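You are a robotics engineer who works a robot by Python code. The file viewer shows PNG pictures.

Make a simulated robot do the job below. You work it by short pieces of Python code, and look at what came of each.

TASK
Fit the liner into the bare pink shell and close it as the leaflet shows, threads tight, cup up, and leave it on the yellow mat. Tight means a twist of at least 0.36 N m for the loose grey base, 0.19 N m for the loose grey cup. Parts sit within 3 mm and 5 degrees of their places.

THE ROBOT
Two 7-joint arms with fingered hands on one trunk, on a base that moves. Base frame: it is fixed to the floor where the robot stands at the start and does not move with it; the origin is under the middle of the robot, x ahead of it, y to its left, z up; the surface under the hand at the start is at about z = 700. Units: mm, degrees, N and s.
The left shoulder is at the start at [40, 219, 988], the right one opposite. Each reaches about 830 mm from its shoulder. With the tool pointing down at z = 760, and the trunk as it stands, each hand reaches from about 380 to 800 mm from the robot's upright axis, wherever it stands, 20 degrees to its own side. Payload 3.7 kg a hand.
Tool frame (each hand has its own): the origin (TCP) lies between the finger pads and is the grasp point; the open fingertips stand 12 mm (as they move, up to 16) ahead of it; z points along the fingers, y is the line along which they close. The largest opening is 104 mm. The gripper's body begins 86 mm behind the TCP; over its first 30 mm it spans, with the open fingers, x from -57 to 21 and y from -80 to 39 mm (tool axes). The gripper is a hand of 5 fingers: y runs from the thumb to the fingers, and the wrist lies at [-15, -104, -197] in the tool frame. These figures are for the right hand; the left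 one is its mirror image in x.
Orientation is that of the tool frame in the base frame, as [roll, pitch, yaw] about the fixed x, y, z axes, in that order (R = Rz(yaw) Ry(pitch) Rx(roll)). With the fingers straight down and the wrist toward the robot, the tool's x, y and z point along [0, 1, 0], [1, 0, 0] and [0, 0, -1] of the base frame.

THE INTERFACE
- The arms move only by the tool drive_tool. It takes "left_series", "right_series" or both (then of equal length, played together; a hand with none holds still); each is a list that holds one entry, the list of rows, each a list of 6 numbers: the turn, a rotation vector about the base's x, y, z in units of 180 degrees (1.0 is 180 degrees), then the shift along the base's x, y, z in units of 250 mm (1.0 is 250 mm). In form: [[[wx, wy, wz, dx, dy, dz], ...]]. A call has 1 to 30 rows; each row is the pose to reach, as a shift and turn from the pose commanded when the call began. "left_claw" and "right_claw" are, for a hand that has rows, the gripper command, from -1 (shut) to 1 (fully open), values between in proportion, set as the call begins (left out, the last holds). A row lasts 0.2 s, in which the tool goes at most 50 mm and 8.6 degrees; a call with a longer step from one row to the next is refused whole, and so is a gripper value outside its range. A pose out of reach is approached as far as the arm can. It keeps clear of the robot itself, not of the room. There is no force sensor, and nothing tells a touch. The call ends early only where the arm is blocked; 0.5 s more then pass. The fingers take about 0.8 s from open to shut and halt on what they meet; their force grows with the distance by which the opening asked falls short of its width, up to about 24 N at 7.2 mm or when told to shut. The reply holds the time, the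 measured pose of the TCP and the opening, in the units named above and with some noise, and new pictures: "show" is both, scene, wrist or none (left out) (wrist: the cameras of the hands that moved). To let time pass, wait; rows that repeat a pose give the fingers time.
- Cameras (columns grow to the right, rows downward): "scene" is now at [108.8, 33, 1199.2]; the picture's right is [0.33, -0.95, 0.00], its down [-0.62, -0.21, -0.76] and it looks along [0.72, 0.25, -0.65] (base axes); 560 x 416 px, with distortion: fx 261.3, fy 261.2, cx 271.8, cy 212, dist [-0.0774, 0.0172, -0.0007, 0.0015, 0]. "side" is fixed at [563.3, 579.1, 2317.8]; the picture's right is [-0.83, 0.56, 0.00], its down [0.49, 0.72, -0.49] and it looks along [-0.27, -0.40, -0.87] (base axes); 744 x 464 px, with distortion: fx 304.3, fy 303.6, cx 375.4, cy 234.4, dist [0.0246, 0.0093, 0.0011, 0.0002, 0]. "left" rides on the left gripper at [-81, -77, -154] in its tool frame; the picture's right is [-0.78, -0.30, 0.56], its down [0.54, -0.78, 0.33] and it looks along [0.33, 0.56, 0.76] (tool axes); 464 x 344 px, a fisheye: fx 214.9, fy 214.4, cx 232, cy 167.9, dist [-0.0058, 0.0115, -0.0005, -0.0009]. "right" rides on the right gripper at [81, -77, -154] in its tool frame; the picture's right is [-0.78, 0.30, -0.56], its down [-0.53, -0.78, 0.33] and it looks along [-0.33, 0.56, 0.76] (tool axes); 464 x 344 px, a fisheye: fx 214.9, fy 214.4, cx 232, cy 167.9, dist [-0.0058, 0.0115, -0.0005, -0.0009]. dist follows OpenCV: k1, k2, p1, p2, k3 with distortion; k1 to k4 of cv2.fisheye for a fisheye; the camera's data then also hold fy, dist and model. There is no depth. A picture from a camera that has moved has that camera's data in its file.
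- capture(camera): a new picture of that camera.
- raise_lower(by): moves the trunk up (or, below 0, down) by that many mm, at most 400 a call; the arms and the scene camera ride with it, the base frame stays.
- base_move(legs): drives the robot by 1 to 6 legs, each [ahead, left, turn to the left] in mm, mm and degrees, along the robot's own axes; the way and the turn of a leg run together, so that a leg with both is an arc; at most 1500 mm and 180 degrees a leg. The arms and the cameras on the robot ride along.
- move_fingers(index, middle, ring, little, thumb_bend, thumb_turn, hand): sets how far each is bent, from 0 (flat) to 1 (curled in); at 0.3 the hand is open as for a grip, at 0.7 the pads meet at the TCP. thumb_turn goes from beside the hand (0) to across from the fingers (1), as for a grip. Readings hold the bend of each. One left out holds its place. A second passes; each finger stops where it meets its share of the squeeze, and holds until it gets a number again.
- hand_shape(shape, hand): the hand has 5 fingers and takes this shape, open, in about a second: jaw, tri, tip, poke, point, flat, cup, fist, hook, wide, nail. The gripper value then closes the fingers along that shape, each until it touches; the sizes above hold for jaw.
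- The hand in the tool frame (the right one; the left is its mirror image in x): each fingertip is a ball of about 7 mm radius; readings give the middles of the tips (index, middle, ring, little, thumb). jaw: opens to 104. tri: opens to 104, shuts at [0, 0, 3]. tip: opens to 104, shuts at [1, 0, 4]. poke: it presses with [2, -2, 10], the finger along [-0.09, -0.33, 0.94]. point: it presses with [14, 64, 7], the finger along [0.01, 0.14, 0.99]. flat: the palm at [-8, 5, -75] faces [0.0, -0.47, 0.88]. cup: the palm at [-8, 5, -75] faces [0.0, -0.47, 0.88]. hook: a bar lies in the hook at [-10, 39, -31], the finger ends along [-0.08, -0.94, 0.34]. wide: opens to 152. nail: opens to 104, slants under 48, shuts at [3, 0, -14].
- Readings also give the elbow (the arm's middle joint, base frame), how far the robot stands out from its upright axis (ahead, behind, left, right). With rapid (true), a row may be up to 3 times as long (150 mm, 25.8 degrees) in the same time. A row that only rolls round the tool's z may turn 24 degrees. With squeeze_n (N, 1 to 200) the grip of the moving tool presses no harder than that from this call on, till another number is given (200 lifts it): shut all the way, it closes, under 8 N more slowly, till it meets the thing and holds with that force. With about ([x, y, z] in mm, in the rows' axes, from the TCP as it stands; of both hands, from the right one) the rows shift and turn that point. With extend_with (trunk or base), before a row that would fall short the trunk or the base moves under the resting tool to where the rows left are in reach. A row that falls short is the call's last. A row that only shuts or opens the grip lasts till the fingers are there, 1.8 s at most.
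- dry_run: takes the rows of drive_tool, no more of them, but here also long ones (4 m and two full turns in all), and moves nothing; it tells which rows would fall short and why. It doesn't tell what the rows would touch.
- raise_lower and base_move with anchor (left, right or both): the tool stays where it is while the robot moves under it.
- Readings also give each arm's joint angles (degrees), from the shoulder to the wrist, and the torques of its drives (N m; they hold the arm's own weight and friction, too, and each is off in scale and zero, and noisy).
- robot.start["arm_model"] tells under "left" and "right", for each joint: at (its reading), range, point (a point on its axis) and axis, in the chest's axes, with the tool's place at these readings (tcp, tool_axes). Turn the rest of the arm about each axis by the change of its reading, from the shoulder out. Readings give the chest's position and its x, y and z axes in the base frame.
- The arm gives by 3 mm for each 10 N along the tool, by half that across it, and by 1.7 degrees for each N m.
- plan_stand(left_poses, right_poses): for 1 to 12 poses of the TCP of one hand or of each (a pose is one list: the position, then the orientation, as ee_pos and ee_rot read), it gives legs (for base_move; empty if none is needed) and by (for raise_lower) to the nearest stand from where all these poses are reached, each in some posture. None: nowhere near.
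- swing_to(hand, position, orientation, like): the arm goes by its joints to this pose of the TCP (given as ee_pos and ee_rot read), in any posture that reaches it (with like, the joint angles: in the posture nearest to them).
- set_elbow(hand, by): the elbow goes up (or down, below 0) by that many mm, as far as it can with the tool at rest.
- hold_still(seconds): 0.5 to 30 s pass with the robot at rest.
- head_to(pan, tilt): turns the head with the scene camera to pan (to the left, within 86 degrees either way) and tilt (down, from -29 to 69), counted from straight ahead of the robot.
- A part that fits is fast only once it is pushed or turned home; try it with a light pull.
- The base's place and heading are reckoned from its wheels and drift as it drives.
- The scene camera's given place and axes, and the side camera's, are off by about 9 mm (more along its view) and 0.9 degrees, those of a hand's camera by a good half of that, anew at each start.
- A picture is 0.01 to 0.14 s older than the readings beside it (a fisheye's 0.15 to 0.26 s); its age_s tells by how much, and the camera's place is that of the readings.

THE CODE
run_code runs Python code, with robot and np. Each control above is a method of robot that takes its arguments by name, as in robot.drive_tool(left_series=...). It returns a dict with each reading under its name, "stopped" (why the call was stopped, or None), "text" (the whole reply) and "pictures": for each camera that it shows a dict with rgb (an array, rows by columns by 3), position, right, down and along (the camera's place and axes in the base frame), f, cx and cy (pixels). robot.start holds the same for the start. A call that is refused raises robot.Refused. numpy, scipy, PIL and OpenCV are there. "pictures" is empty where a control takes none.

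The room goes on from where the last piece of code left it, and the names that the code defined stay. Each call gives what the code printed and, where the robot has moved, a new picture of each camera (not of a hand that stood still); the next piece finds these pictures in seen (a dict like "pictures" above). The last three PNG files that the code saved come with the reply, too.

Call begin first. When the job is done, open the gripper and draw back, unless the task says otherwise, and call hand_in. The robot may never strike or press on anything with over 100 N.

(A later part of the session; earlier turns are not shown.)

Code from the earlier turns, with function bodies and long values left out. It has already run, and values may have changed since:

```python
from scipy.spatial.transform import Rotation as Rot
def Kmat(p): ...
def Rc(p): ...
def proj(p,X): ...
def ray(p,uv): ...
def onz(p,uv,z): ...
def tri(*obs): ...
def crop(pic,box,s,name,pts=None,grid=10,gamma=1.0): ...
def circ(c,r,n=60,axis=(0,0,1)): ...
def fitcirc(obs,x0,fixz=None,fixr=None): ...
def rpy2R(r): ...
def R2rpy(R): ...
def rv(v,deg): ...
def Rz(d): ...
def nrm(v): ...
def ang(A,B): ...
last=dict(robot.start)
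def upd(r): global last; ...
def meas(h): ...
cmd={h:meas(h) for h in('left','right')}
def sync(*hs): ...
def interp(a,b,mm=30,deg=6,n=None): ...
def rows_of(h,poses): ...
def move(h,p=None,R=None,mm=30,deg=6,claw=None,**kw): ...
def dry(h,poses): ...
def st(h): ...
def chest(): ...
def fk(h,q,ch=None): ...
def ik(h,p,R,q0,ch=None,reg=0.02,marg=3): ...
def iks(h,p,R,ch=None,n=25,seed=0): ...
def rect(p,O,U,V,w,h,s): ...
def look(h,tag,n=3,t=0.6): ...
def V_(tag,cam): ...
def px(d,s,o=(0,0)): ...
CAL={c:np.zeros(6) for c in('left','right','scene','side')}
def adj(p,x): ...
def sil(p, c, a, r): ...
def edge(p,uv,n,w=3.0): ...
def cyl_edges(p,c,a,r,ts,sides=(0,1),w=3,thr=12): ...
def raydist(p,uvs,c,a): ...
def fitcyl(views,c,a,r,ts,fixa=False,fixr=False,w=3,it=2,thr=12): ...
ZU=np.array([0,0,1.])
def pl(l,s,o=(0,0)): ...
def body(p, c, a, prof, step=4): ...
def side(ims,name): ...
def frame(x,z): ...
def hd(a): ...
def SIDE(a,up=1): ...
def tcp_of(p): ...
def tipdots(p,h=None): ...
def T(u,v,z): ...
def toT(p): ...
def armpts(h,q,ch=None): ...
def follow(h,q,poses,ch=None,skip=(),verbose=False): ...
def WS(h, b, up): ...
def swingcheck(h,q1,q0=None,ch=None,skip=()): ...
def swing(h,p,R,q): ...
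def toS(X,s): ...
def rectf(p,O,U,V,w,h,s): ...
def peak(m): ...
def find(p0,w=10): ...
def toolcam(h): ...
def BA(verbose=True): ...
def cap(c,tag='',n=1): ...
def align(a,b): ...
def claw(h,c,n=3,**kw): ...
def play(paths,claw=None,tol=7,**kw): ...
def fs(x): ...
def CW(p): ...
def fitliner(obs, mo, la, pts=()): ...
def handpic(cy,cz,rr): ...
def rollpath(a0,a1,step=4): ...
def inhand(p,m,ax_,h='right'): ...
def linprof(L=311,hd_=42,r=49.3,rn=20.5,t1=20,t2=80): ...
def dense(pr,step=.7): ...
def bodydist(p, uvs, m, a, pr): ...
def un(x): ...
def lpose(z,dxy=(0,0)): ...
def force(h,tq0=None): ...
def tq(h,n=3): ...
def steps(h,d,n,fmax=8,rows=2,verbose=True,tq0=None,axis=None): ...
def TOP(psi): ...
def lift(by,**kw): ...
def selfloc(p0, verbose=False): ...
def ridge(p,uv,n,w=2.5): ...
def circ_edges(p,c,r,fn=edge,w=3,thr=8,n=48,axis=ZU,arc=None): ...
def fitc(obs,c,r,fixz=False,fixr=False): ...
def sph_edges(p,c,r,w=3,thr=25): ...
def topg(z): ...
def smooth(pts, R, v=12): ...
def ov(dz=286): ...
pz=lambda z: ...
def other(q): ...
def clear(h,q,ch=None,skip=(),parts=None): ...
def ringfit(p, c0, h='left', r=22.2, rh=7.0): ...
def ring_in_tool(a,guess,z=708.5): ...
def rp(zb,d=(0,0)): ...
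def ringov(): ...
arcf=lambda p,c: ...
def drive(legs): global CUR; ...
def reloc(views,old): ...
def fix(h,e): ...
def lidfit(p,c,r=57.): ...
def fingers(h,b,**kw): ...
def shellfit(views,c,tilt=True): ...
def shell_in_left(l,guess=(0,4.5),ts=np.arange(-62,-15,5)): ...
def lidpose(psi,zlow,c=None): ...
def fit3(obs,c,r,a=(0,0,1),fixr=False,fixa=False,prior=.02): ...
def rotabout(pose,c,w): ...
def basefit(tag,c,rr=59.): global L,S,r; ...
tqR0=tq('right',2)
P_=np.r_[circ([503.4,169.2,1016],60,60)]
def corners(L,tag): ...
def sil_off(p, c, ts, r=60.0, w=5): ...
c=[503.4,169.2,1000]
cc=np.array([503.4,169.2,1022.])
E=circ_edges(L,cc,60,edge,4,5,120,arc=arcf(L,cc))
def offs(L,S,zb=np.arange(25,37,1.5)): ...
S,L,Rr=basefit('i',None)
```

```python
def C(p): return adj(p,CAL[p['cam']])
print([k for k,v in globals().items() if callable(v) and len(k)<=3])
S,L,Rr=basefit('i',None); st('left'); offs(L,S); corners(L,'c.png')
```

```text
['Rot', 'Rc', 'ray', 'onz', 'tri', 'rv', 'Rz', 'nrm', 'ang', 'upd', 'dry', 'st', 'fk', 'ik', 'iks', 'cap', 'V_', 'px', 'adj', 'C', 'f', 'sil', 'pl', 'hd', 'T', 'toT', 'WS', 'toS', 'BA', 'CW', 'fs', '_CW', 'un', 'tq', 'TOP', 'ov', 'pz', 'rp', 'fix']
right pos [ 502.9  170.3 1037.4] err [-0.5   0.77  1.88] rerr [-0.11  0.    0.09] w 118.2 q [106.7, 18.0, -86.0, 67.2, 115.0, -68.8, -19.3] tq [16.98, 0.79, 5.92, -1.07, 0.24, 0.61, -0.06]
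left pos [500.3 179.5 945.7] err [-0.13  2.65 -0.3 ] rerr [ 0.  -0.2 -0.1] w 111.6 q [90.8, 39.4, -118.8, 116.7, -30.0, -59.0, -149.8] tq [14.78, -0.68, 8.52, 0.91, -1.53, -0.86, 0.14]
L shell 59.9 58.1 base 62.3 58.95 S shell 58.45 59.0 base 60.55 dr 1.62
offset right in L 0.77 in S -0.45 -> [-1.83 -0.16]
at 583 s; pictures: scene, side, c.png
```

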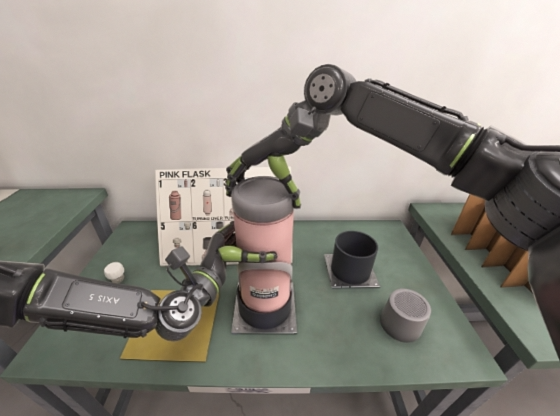

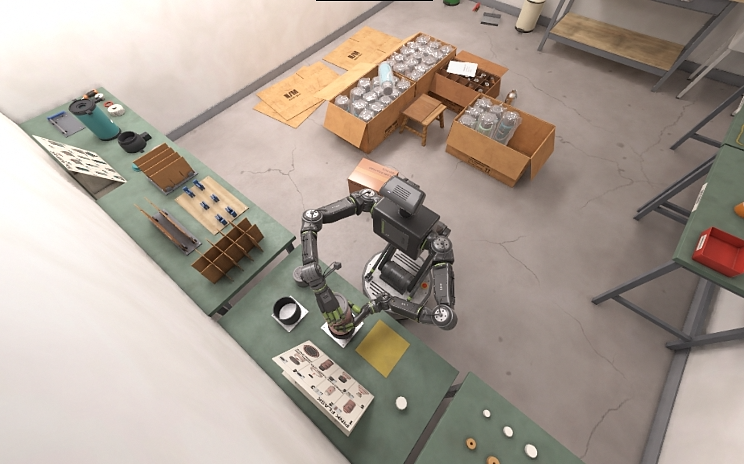

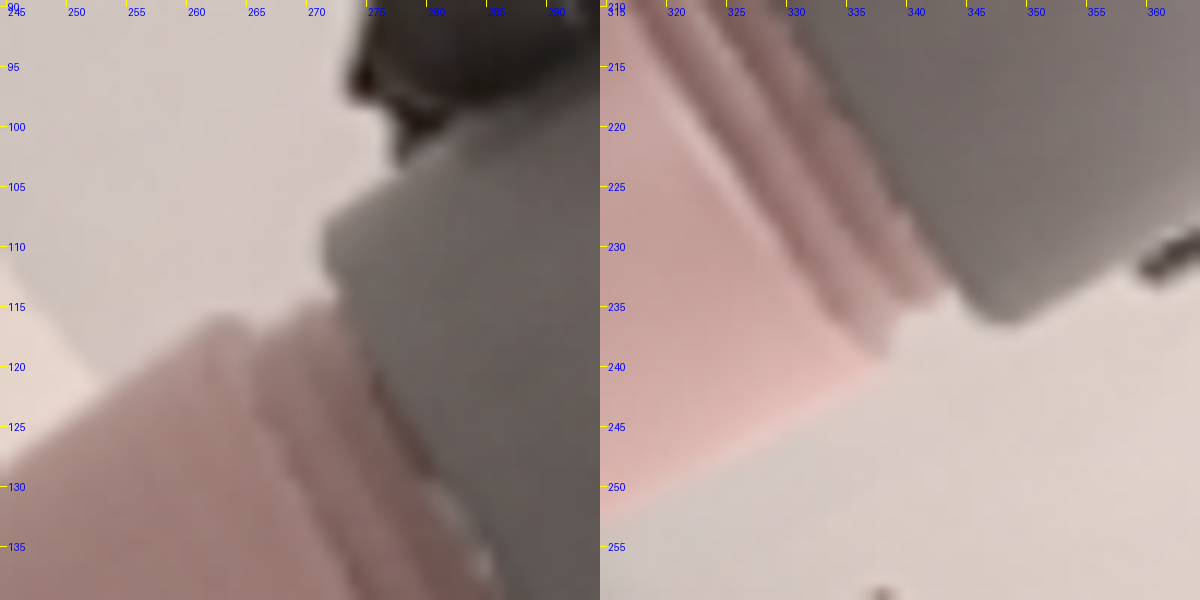

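```python
move('right',cmd['right'][0]+[2,0.4,0],mm=1)
S,L,Rr=basefit('j',None); offs(L,S)
tqR0=np.array(last['right_joint torques'])
steps('right',[0,0,-1],10,fmax=5,tq0=tqR0)
S,L,Rr=basefit('k',None); st('left'); offs(L,S); corners(L,'c.png')
crop(S,(210,150,310,240),10,'s.png'); crop(L,(240,60,420,260),5,'l.png')
```

```text
right pos [ 505.   170.9 1037.1] err [-0.4   0.97  1.58] rerr [-0.11  0.    0.09] w 118.2 q [106.6, 17.7, -86.0, 66.5, 115.0, -68.9, -19.7] tq [17.1, 0.81, 5.86, -1.01, 0.22, 0.58, -0.06]
L shell 59.9 58.1 base 60.6 60.05 S shell 58.7 59.0 base 60.75 dr 1.32
offset right in L -0.62 in S -0.65 -> [-0.03  0.67]
[ 505.4  169.9 1034.5] err [-0.1  0.5  0.4] F [0.1 0.4 0.7] M [-0.34  0.12  0.06] w 118.5
[ 505.4  169.9 1033.5] err [-0.9  1.2  1.8] F [-2.3 -1.1 -1. ] M [ 0.17 -0.23 -0.12] w 118.5
[ 505.4  169.9 1032.5] err [-1.4  0.9  2.5] F [-1.9 -0.7  2.2] M [ 0.03 -0.12 -0.08] w 118.5
[ 505.4  169.9 1031.5] err [-1.3  0.9  3.5] F [-3.5 -2.3  1.9] M [ 0.59 -0.48 -0.3 ] w 118.5
[ 505.4  169.9 1030.5] err [-0.9  1.2  4.3] F [-4.6 -2.7  3.7] M [ 0.55 -0.56 -0.37] w 118.0
[ 505.4  169.9 1029.5] err [-1.   0.5  4.4] F [-3.9 -2.5  5.3] M [ 0.47 -0.42 -0.23] w 118.0
right pos [ 504.5  170.5 1033.9] err [-0.9   0.57  4.38] rerr [-0.01 -0.1   0.19] w 118.0 q [106.8, 17.9, -87.2, 66.8, 115.8, -67.9, -20.2] tq [13.97, 0.63, 3.39, -1.27, -0.4, 0.29, -0.14]
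left pos [500.1 179.7 945.8] err [-0.33  2.85 -0.2 ] rerr [ 0.  -0.2 -0.1] w 111.5 q [90.8, 39.4, -118.9, 116.5, -30.1, -58.9, -149.7] tq [14.84, -0.9, 8.49, 1.57, -1.66, -0.63, 0.1]
L shell 59.7 58.2 base 61.5 59.4 S shell 58.15 59.2 base 60.349999999999994 dr 1.50
offset right in L 0.30 in S -0.05 -> [-0.52 -0.13]
at 589 s; pictures: scene, right, side, c.png, s.png, l.png
```

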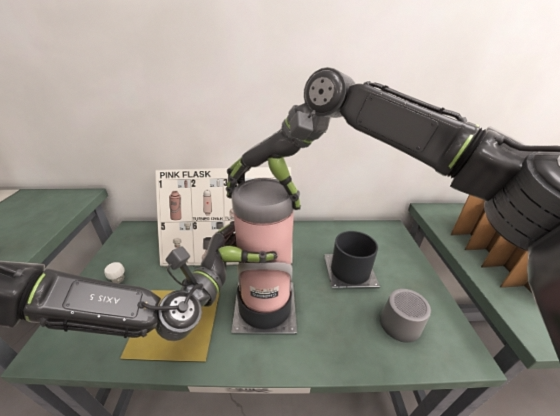

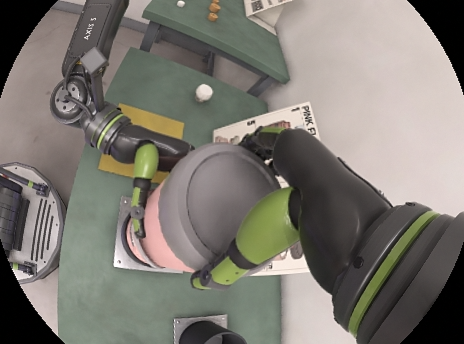

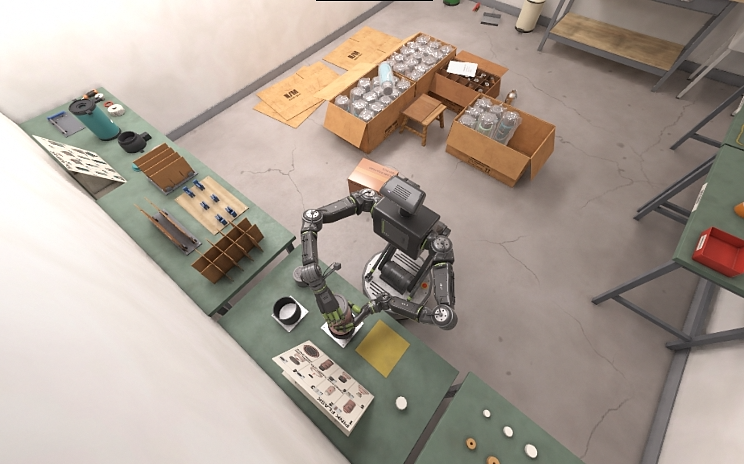

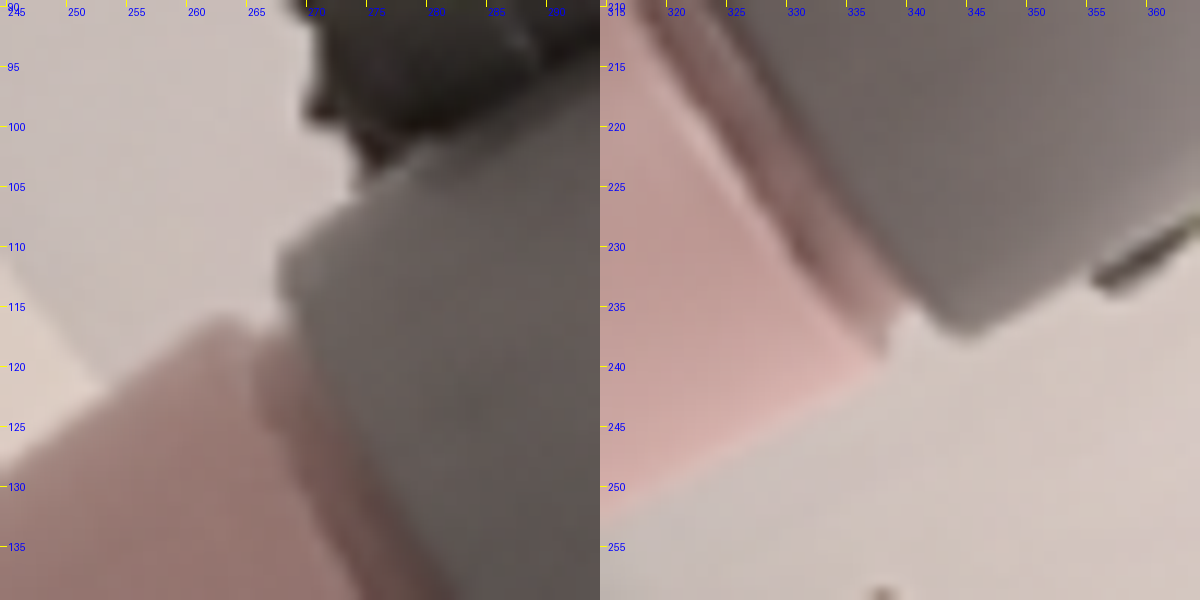

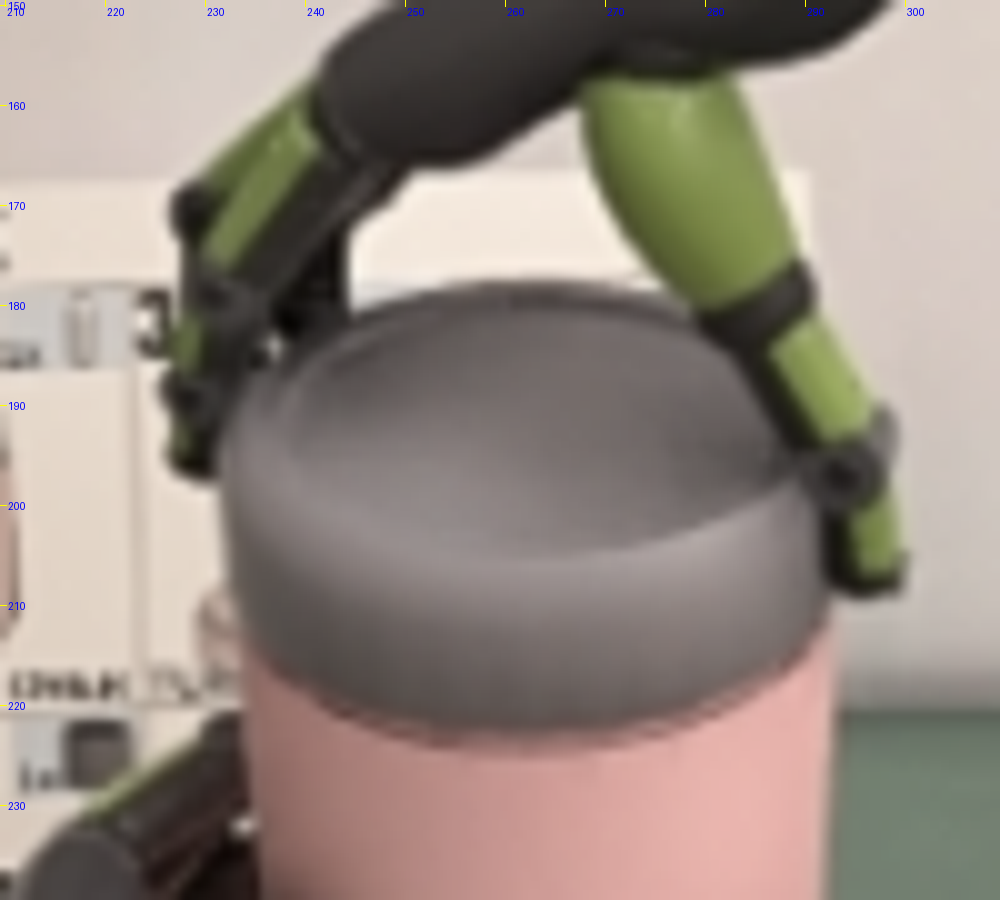

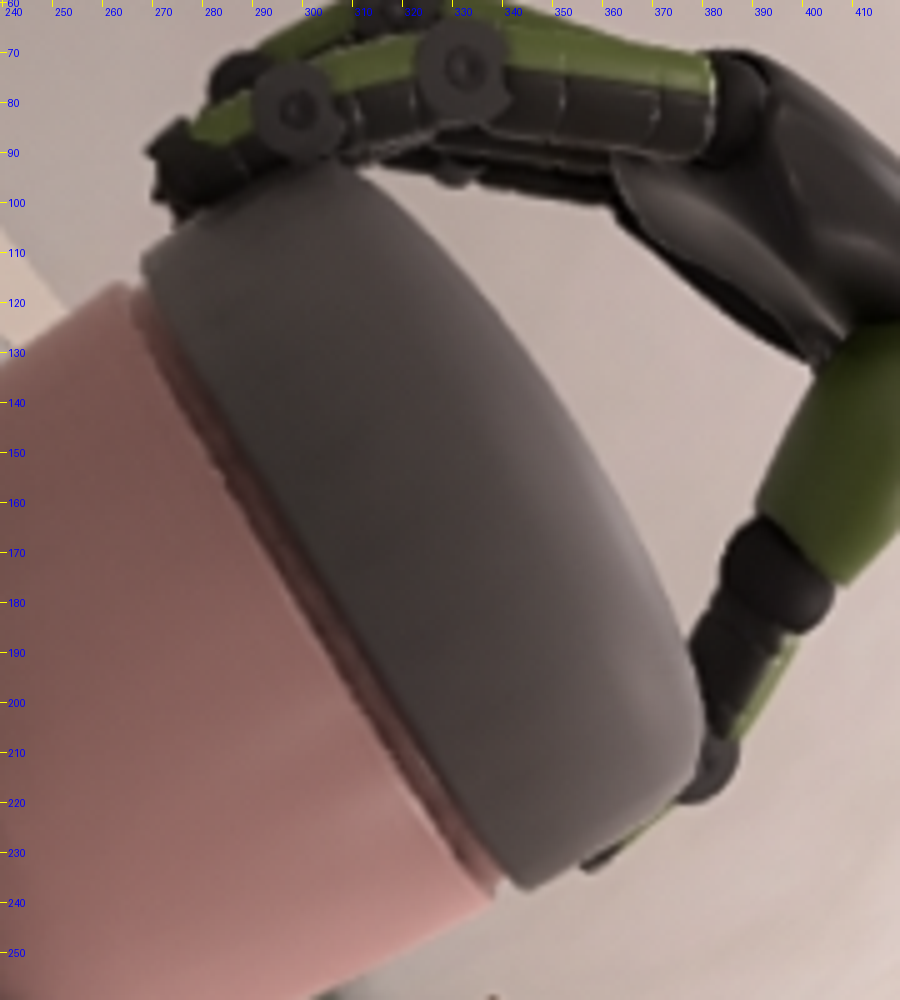

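```python
def turn(h,c,step,n,pitch=3.,tq0=None,stopM=None,rows=2,other='left'):
    global TURN
    tq0=np.array(last[h+'_joint torques']) if tq0 is None else tq0
    for i in range(n):
        P_=[]
        for k in range(1,rows+1):
            p,R=rotabout(cmd[h],c,[0,0,-step*k/rows]); P_.append((p-[0,0,pitch*step*k/rows/360],R))
        ok=play({h:P_}); TURN+=step; F=force(h,tq0); p,R=meas(h); re=np.degrees(Rot.from_matrix(R@cmd[h][1].T).as_rotvec())
        po,Ro=meas(other); reo=np.degrees(Rot.from_matrix(Ro@cmd[other][1].T).as_rotvec())
        print('%4.0f z %.1f'%(TURN,p[2]),'e',(p-cmd[h][0]).round(1),'re',re.round(1),'F',F[:3].round(1),'M',F[3:].round(2),'t567',last[h+'_joint torques'][4:],'| o',(po-cmd[other][0]).round(1),reo[2].round(1),last[other+'_joint torques'][4:])
        if not ok or (stopM and F[5]>stopM): return True
    return False
TURN=0; AX=cmd['right'][0]+[1.7,-1.8,0]
turn('right',AX,8,5,tq0=tqR0)
S,L,Rr=basefit('m',None); offs(L,S); corners(L,'c.png'); print(shell_in_left(L if False else cap('left','m',2),(-4,10)))
crop(L,(240,60,420,260),5,'l.png')
```

```text
8 z 1033.8 e [-0.8  0.4  4.3] re [-0.  -0.   0.3] F [-4.6 -2.9  5.8] M [ 0.57 -0.51 -0.15] t567 [-0.42, 0.14, -0.07] | o [-0.1  2.8 -0.2] -0.1 [-1.65, -0.55, 0.12]
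  16 z 1033.7 e [-1.1  0.4  4.3] re [-0.  -0.1  0.2] F [-3.3 -1.3  6.8] M [-0.03  0.04  0.17] t567 [-0.55, 0.31, -0.08] | o [-0.3  2.8 -0.2] -0.3 [-1.68, -0.65, 0.13]
  24 z 1034.6 e [-1.2  0.5  5.3] re [ 0.3 -0.   0.2] F [-7.6 -5.7  4.7] M [ 1.16 -0.79 -0.16] t567 [-0.51, 0.12, -0.14] | o [-0.3  2.6 -0.1] -0.3 [-1.48, -0.75, 0.04]
  32 z 1034.0 e [-0.2  0.5  4.7] re [-0.   0.   0.1] F [-6.8 -5.7  7.6] M [ 0.89 -0.27  0.26] t567 [-0.67, 0.04, -0.07] | o [0.7 3.7 1.3] -0.3 [-1.74, -0.59, 0.1]
  40 z 1034.0 e [-0.6  0.6  4.8] re [-0.2  0.1  0.2] F [-7.1 -6.4  5.7] M [ 1.15 -0.39  0.38] t567 [-0.55, 0.06, -0.02] | o [0.6 3.7 1.2] -0.3 [-1.75, -0.67, 0.1]
right pos [ 506.4  171.1 1034. ] err [-0.56  0.49  4.81] rerr [-0.15 -0.    0.19] w 118.1 q [119.1, 18.6, -102.3, 82.8, 96.8, -58.7, 37.2] tq [12.69, 0.26, 3.41, -2.19, -0.47, 0.12, -0.06]
L shell 60.8 57.9 base 62.2 59.900000000000006 S shell 57.8 59.1 base 60.9 dr 1.70
offset right in L -0.30 in S -0.70 -> [-0.59  0.53]
(array([ 0.  , -4.45, 11.19]), array([1., 0., 0.]), 60, [(20, 0.27)])
at 593 s; pictures: scene, right, side, c.png, l.png
```

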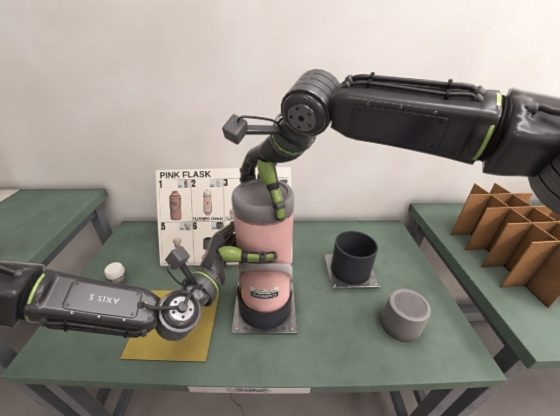

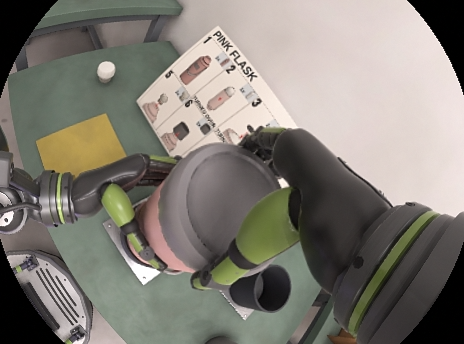

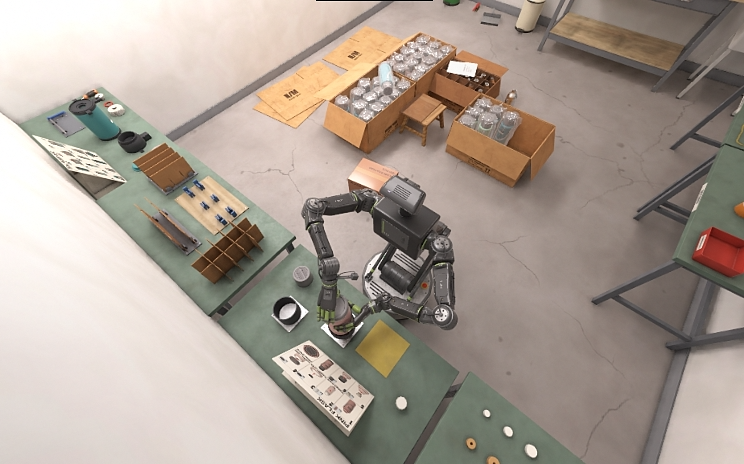

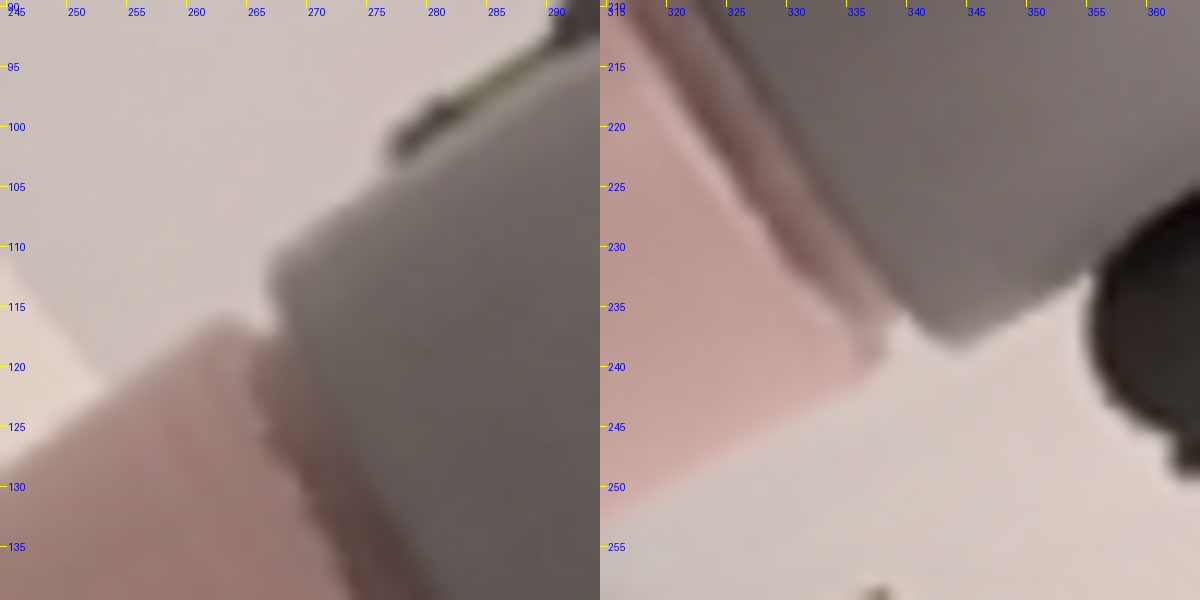

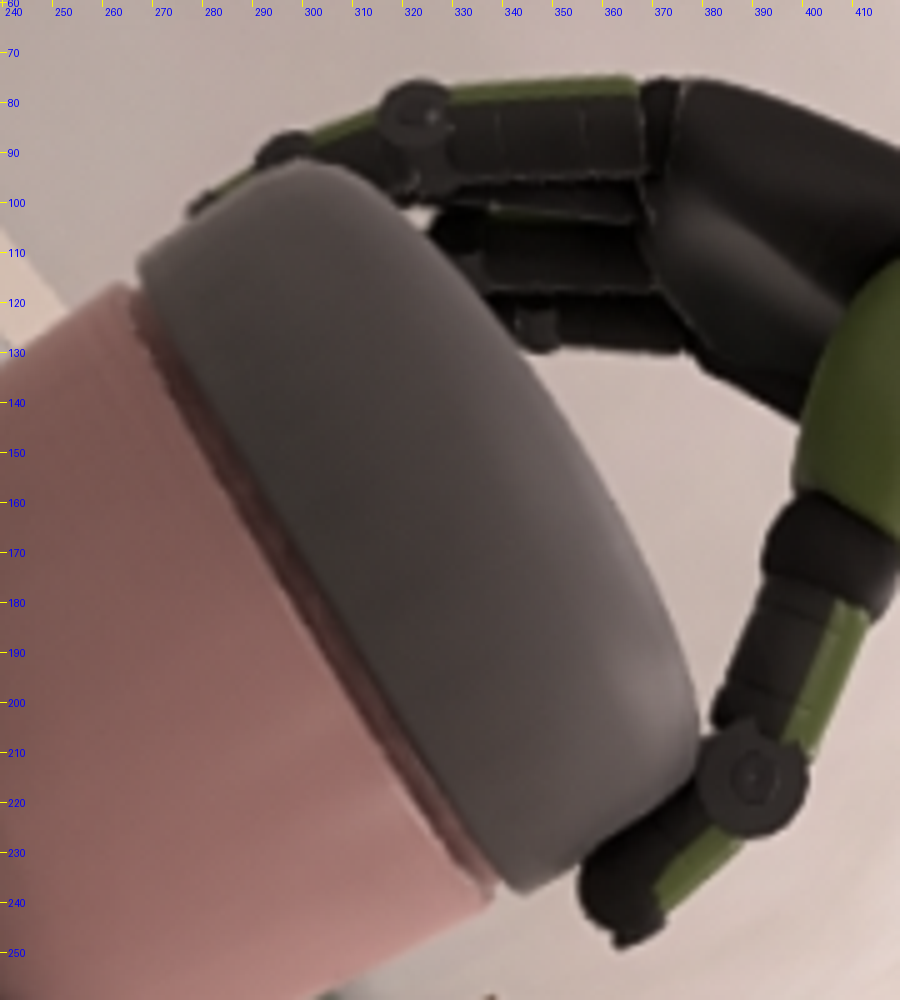

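```python
def turn(h,c,step,n,pitch=3.,tq0=None,stop7=None,rows=2,other='left'):
    global TURN
    for i in range(n):
        P_=[]
        for k in range(1,rows+1):
            p,R=rotabout(cmd[h],c,[0,0,-step*k/rows]); P_.append((p-[0,0,pitch*step*k/rows/360],R))
        ok=play({h:P_}); TURN+=step; p,R=meas(h); re=np.degrees(Rot.from_matrix(R@cmd[h][1].T).as_rotvec())
        po,Ro=meas(other); reo=np.degrees(Rot.from_matrix(Ro@cmd[other][1].T).as_rotvec()); t=last[h+'_joint torques']
        print('%4.0f z %.1f'%(TURN,p[2]),'e',(p-cmd[h][0]).round(1),'re',re.round(1),'tq',t,'| o',(po-cmd[other][0]).round(1),reo[2].round(1),last[other+'_joint torques'][3:])
        if not ok or (stop7 and abs(t[6]+.06)>stop7): return True
    return False
turn('right',AX,8,8,stop7=.3)
S,L,Rr=basefit('n',None); offs(L,S); corners(L,'c.png'); print(shell_in_left(cap('left','m',2),(-4,10)))
crop(L,(240,60,420,260),5,'l.png')
```

```text
48 z 1033.2 e [-1.4  0.1  4.1] re [-0.1  0.   0.2] tq [12.79, 0.61, 2.87, -2.66, -0.78, 0.07, -0.04] | o [0.8 3.7 1.3] -0.3 [1.34, -1.66, -0.67, 0.07]
  56 z 1033.0 e [-2.1  0.3  3.9] re [0.1 0.1 0.4] tq [12.33, 0.66, 2.66, -2.44, -0.59, -0.05, 0.0] | o [0.4 3.9 1.2] -0.3 [1.42, -1.87, -0.73, 0.13]
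  64 z 1033.1 e [-1.8 -0.1  4.1] re [0.  0.1 0.2] tq [12.29, 0.94, 2.74, -3.07, -0.53, -0.19, -0.1] | o [0.7 3.7 1.3] -0.3 [1.5, -1.63, -0.83, 0.06]
  72 z 1033.7 e [-0.7  2.1  4.8] re [-0.1  0.2  0.4] tq [12.18, 1.18, 2.49, -2.62, -0.68, -0.01, 0.03] | o [0.8 3.9 1.2] -0.3 [2.06, -1.79, -0.75, 0.13]
  80 z 1033.4 e [-0.7  2.   4.5] re [-0.1 -0.   0.5] tq [10.82, 1.35, 1.58, -3.07, -0.62, -0.09, 0.03] | o [0.7 3.9 1.2] -0.3 [1.71, -1.82, -0.69, 0.16]
  88 z 1033.4 e [-0.7  2.   4.6] re [-0.1  0.  -0. ] tq [12.01, 2.08, 1.92, -3.15, -0.51, -0.07, 0.01] | o [0.7 3.9 1.2] -0.3 [1.65, -1.67, -0.74, 0.12]
  96 z 1034.2 e [-1.4  1.1  5.5] re [-0.1  0.   0.5] tq [11.35, 3.0, 2.02, -3.11, -0.48, -0.02, -0.01] | o [0.7 3.9 1.3] -0.3 [1.91, -1.71, -0.66, 0.08]
 104 z 1034.1 e [-1.5  1.1  5.4] re [-0.1  0.   0.3] tq [11.47, 2.78, 1.7, -3.31, -0.56, -0.08, 0.02] | o [0.6 4.  1.3] -0.3 [1.42, -1.71, -0.68, 0.08]
right pos [ 507.9  170.2 1034.1] err [-1.36  0.85  5.45] rerr [-0.1   0.04  0.19] w 118.1 q [126.9, -1.7, -114.0, 70.8, 95.1, -86.3, 99.4] tq [11.78, 2.74, 1.88, -3.06, -0.6, -0.1, -0.01]
L shell 60.3 58.1 base 62.0 59.1 S shell 56.9 57.6 base 61.0 dr 1.35
offset right in L 0.35 in S -2.30 -> [-3.94  1.05]
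(array([ 0.  , -4.39, 11.32]), array([1., 0., 0.]), 60, [(20, 0.25)])
at 600 s; pictures: scene, right, side, c.png, l.png
```

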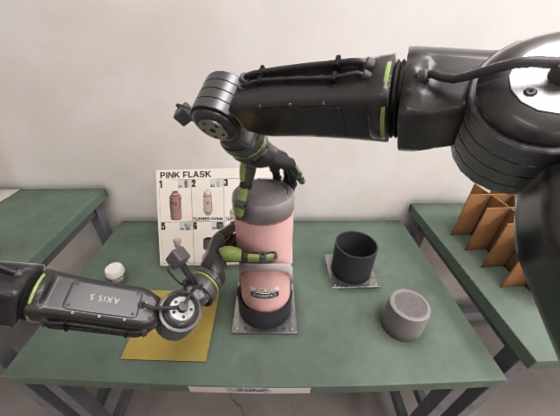

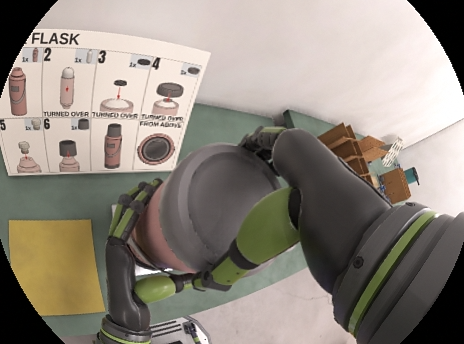

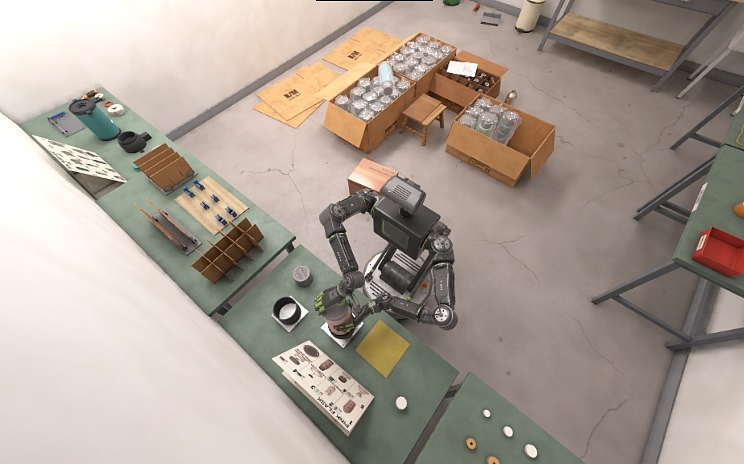

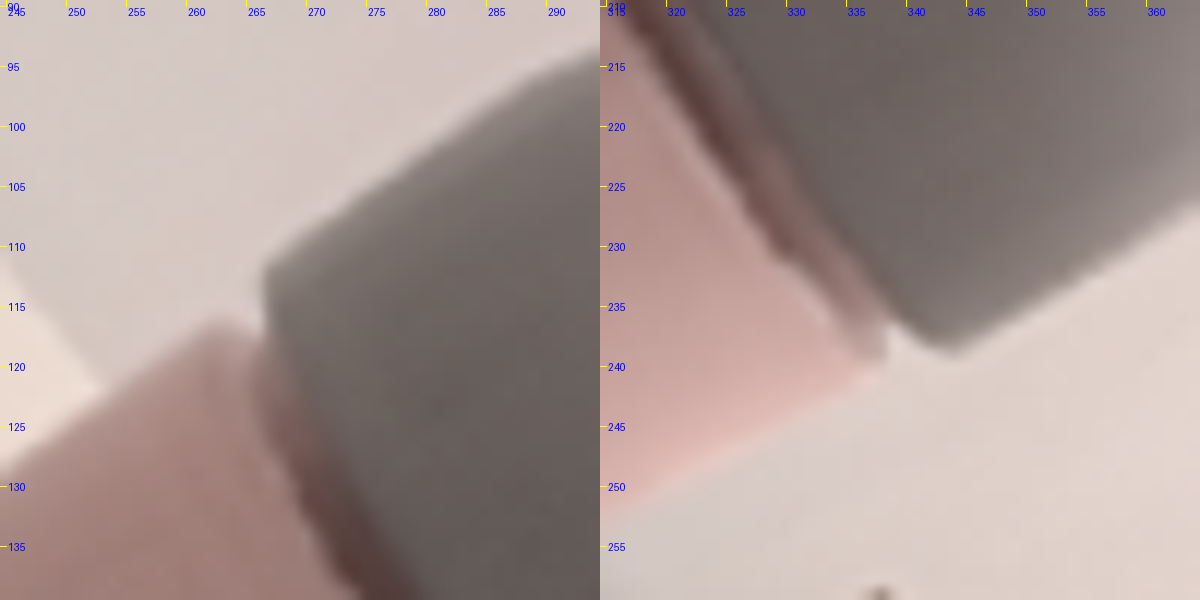

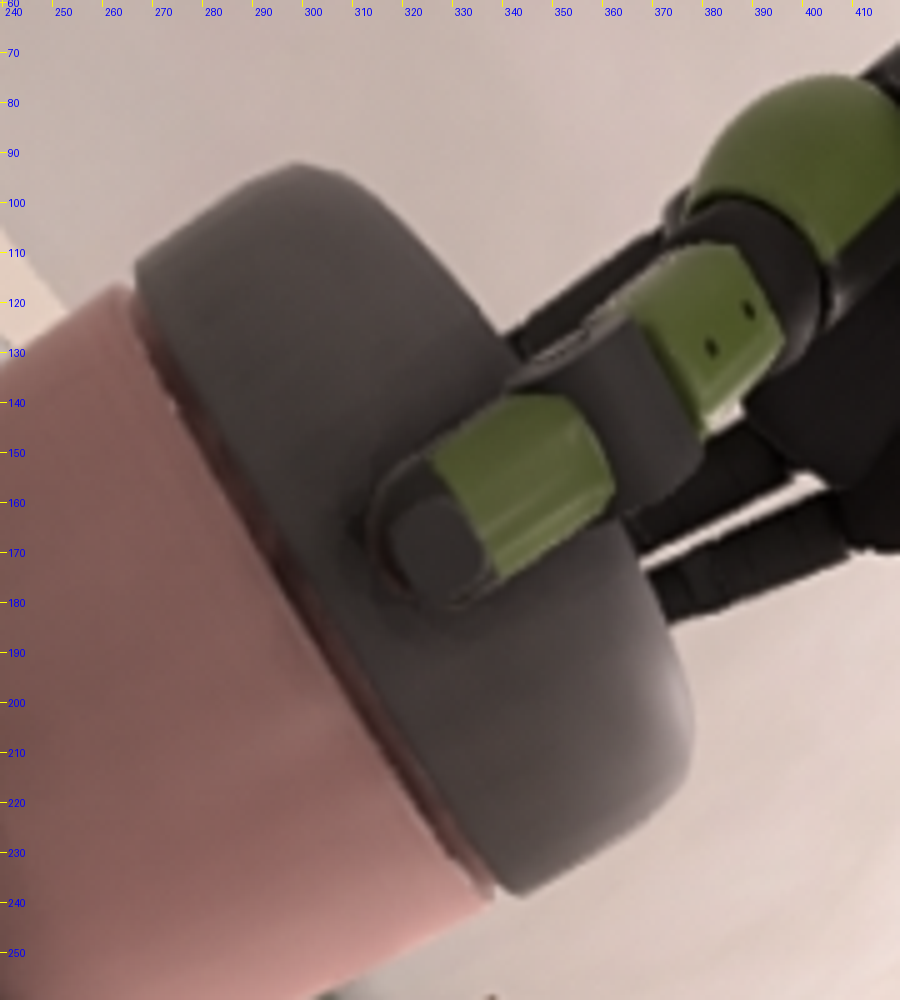

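```python
def backturn(h,c,deg,dz=0):
    n=int(np.ceil(abs(deg)/7)); play({h:[(lambda P:(P[0]+[0,0,dz*k/n],P[1]))(rotabout(cmd[h],c,[0,0,deg*k/n])) for k in range(1,n+1)]})
move('right',cmd['right'][0]+[0,0,3],mm=1.5)
claw('right',138/76-1,n=4)
r=look('right','o'); l=cap('left','o',3); corners(CW(l),'c.png')
backturn('right',AX,104)
r2=look('right','p'); l=cap('left','p',3)
print(last['right_fingertips'])
side([crop(r,(120,110,320,310),3,None),crop(r2,(120,110,320,310),3,None)],'r.png'); crop(CW(l),(240,50,420,260),4.5,'l.png')
```

```text
right w 141.6 tips [[5.8, 74.7, -9.1], [-11.2, 75.6, -6.7], [-28.0, 78.4, -11.2], [-44.1, 72.1, -31.0], [-1.2, -78.9, -11.3]] bend [0.2, 0.21, 0.18, 0.08, 0.0, 1.0]
right pos [ 506.7  170.4 1033.4] err [-2.56  1.05  1.75] rerr [-0.22 -0.03  0.38] w 140.6 q [127.0, -1.7, -114.0, 70.9, 95.2, -86.4, 99.5] tq [14.86, 4.16, 3.22, -3.74, -0.93, -0.33, -0.05]
right pos [ 503.4  169.5 1030.9] err [-2.   -0.43 -0.75] rerr [-0.1   0.1  -0.11] w 139.9 q [106.2, 18.2, -86.6, 67.5, 114.9, -68.0, -19.5] tq [16.84, 0.18, 5.64, -1.12, 0.13, 0.67, -0.09]
[[5.8, 74.7, -9.1], [-11.2, 75.6, -6.7], [-28.0, 78.4, -11.2], [-44.1, 72.1, -31.0], [-1.4, -78.9, -9.5]]
at 607 s; pictures: scene, right, side, c.png, r.png, l.png
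```

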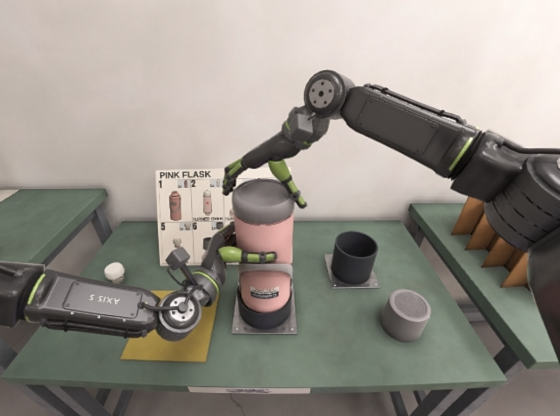

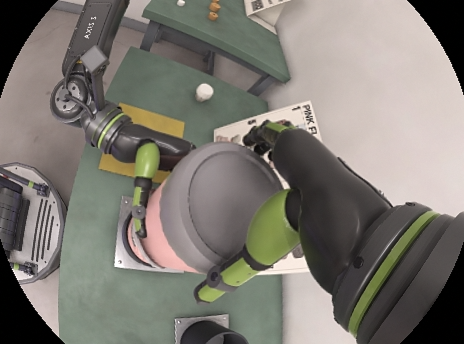

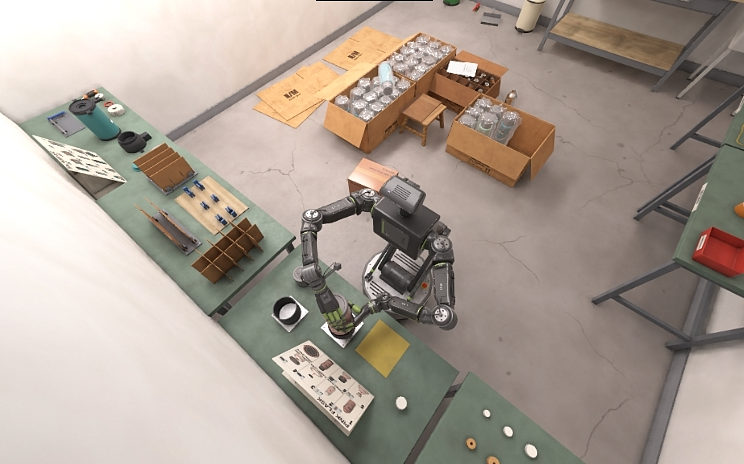

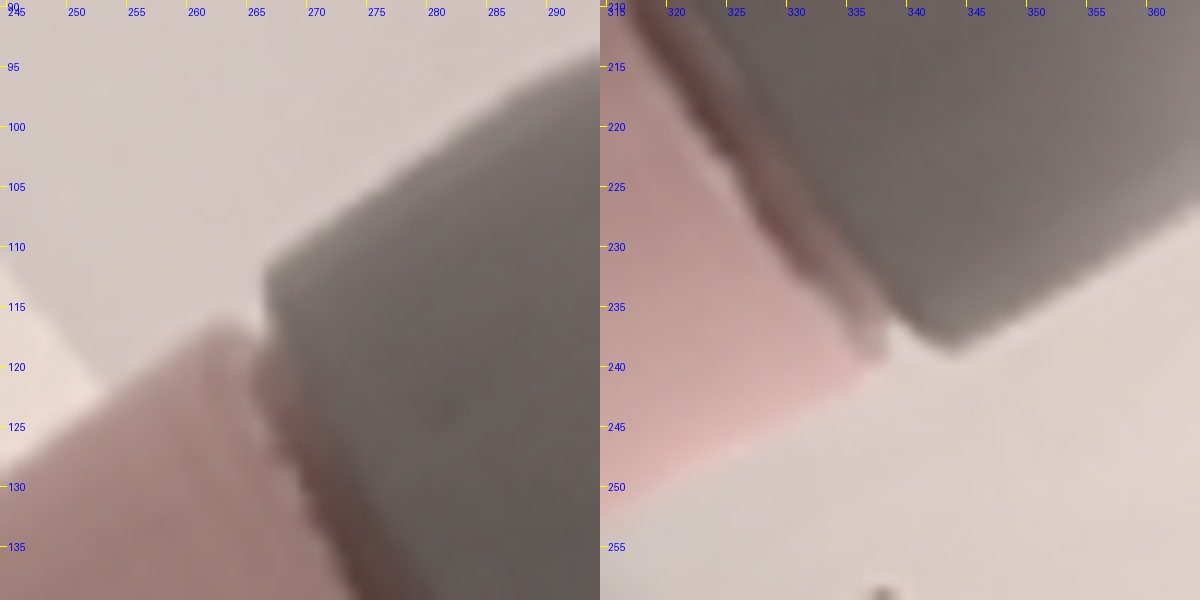

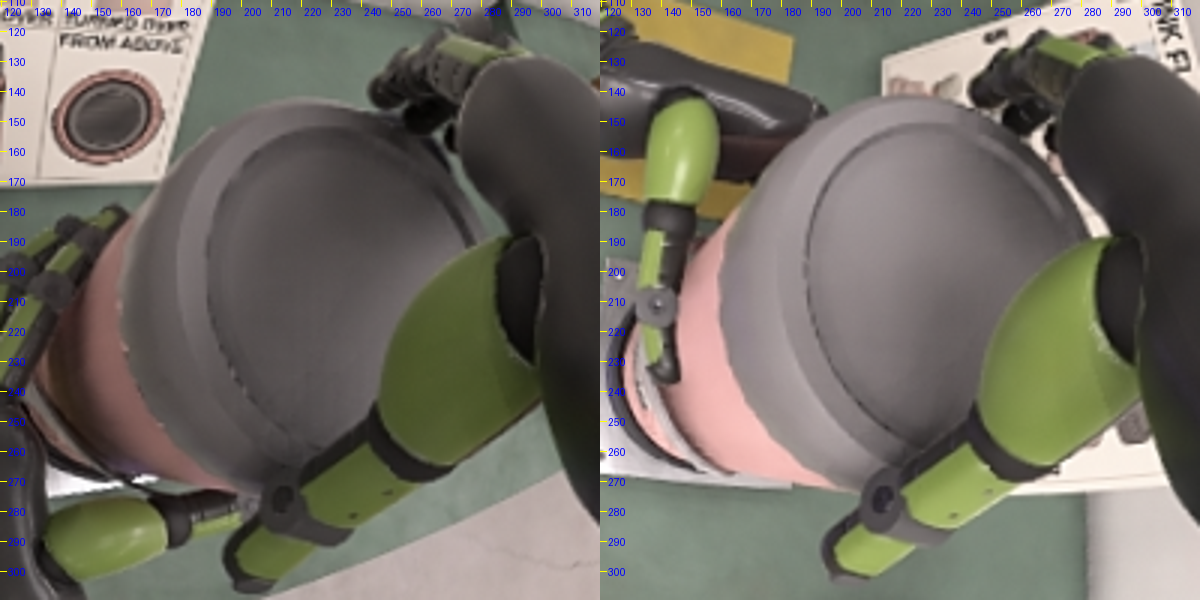

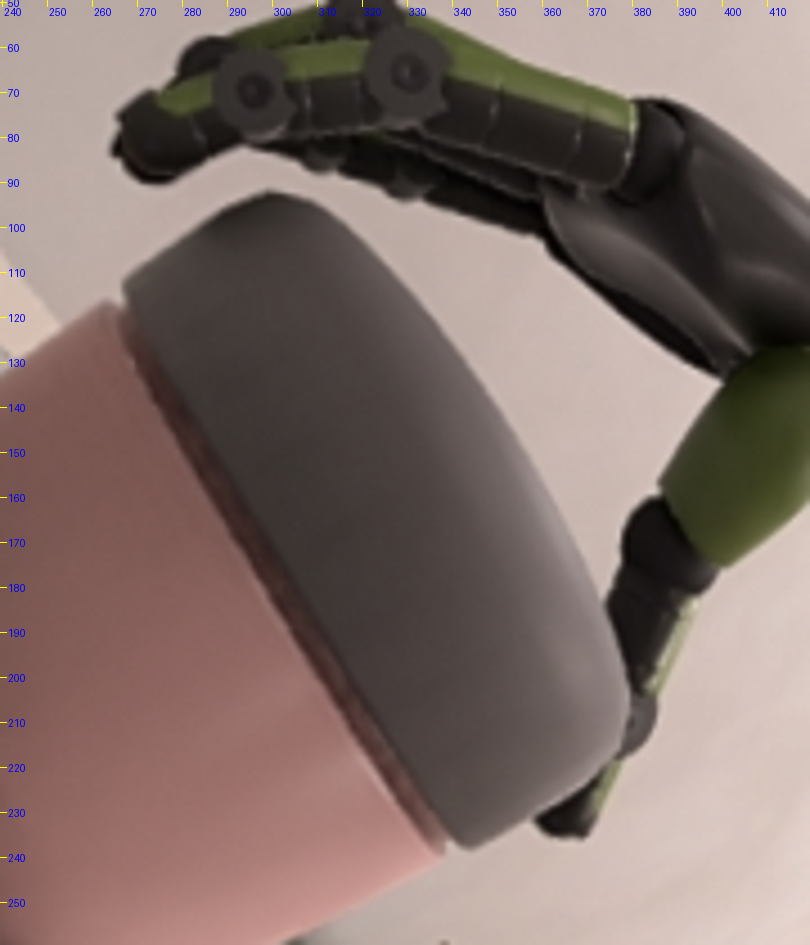

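```python
def gripbase(sq=14):
    claw('right',126/76-1,n=3,squeeze_n=sq); fingers('right',.45,little=.1); st('right'); st('left')
move('right',cmd['right'][0]+[0.7,0,0.5],mm=1); AX=AX+[.7,0,0]
gripbase()
move('right',cmd['right'][0]+[0,0,-1.5],mm=1)
turn('right',AX,8,13,pitch=4,stop7=.25)
S,L,Rr=basefit('q',None); offs(L,S); corners(L,'c.png'); print(shell_in_left(cap('left','m',2),(-4,10)))
crop(L,(240,60,420,260),5,'l.png')
```

```text
right w 124.8 tips [[5.7, 70.9, -3.7], [-11.4, 69.5, -3.1], [-28.4, 71.1, -6.2], [-43.1, 66.8, -25.9], [-0.8, -70.7, -4.6]] bend [0.24, 0.24, 0.23, 0.16, 0.0, 1.0]
right w 122.0 [[7.4, 64.4, -1.2], [-10.5, 61.2, 0.8], [-28.6, 54.2, -0.9], [-49.3, 66.9, -26.9], [-0.3, -72.1, -5.1]]
right pos [ 504.9  171.8 1033.7] err [-1.2   1.87  1.55] rerr [ 0.2   0.19 -0.02] w 122.0 q [106.2, 18.1, -86.4, 67.2, 115.0, -68.0, -19.7] tq [15.19, 0.77, 4.8, -0.83, 0.18, -0.29, -0.09]
left pos [500.  177.7 947.4] err [-0.43  0.85  1.4 ] rerr [-0.  -0.3 -0.2] w 111.3 q [90.7, 39.3, -118.9, 116.6, -30.3, -59.1, -149.8] tq [14.39, 0.38, 7.79, 0.21, -1.23, -0.75, 0.2]
 112 z 1032.8 e [-2.1  1.5  2.2] re [ 0.4 -0.1  0.6] tq [14.64, 1.38, 3.44, -0.59, -0.21, -0.37, -0.06] | o [-0.5  1.5 -0.1] -0.2 [0.53, -1.2, -0.96, 0.15]
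 120 z 1032.8 e [-0.9  1.5  2.3] re [0.5 0.2 0.4] tq [14.44, 1.08, 3.57, -1.31, -0.36, -0.11, -0.1] | o [-0.4  1.7 -0.2] -0.2 [0.9, -1.4, -0.81, 0.26]
 128 z 1032.8 e [-1.   0.9  2.4] re [0.4 0.  0.6] tq [13.92, 0.9, 3.48, -1.19, -0.28, -0.17, -0.07] | o [-0.5  1.5 -0.1] -0.2 [1.17, -1.44, -0.73, 0.23]
 136 z 1032.9 e [-1.1  0.7  2.6] re [ 0.4 -0.1  0.3] tq [13.57, 0.76, 3.65, -1.5, -0.12, -0.44, -0.09] | o [-0.7  1.2  0. ] -0.2 [0.51, -1.16, -1.02, 0.24]
 144 z 1032.7 e [-0.1  1.3  2.5] re [ 0.3 -0.1  0.3] tq [13.62, 1.0, 3.54, -1.9, -0.38, -0.08, -0.08] | o [-0.5  2.  -0.3] -0.2 [1.1, -1.42, -0.59, 0.16]
 152 z 1031.9 e [0.1 1.4 1.8] re [ 0.2 -0.1  0.1] tq [13.36, 0.57, 3.27, -2.18, -0.55, -0.2, -0.08] | o [ 0.7  3.6 -0.2] -0.2 [1.61, -1.57, -0.69, 0.14]
 160 z 1031.6 e [0.3 1.4 1.6] re [ 0.3 -0.1  0.3] tq [13.03, 0.78, 3.09, -2.74, -0.49, -0.34, -0.06] | o [ 0.7  3.5 -0.2] -0.2 [1.14, -1.41, -0.64, 0.07]
 168 z 1031.5 e [-0.2  1.3  1.6] re [ 0.3 -0.2  0.1] tq [12.78, 0.54, 3.24, -2.12, -0.15, -0.25, -0.04] | o [ 0.6  3.5 -0.2] -0.2 [1.52, -1.51, -0.61, 0.05]
 176 z 1032.8 e [-0.1 -0.1  2.9] re [ 0.2 -0.1  0.3] tq [12.3, 1.11, 3.14, -3.01, -0.36, -0.33, -0.12] | o [0.6 3.1 0. ] -0.2 [1.31, -1.52, -0.53, 0.12]
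 184 z 1032.7 e [-0.4 -0.2  2.9] re [0.1 0.1 0.3] tq [12.08, 1.12, 3.51, -2.11, 0.05, -0.4, -0.05] | o [ 0.6  3.3 -0.1] -0.2 [1.17, -1.41, -0.66, 0.08]
 192 z 1032.5 e [-0.4  0.5  2.8] re [-0.1 -0.2  0.4] tq [12.07, 1.51, 3.09, -2.77, -0.31, 0.03, 0.0] | o [ 0.6  3.7 -0.3] -0.2 [1.34, -1.51, -0.63, 0.08]
 200 z 1032.5 e [-0.6  0.4  2.9] re [-0.2 -0.2  0.2] tq [12.72, 2.25, 3.21, -3.39, -0.49, 0.01, 0.04] | o [ 0.6  3.7 -0.2] -0.2 [1.87, -1.65, -0.33, 0.06]
 208 z 1033.0 e [-2.2 -0.1  3.5] re [-0.2 -0.2  0.2] tq [13.13, 1.92, 3.44, -3.46, -0.66, 0.1, 0.05] | o [ 0.8  3.7 -0.2] -0.2 [1.8, -1.64, -0.38, 0.05]
right pos [ 507.7  169.4 1033. ] err [-2.26  0.05  3.5 ] rerr [-0.15 -0.15  0.18] w 121.9 q [126.0, -1.2, -112.7, 71.0, 93.5, -87.3, 99.7] tq [13.41, 2.17, 3.29, -3.29, -0.61, 0.22, 0.02]
L shell 59.1 59.5 base 60.75 60.6 S shell 57.3 59.3 base 61.1 dr 1.38
offset right in L 0.27 in S -0.70 -> [-1.45  0.23]
(array([ 0.  , -4.41, 11.73]), array([1., 0., 0.]), 60, [(20, 0.27)])
at 621 s; pictures: scene, right, side, c.png, l.png
```

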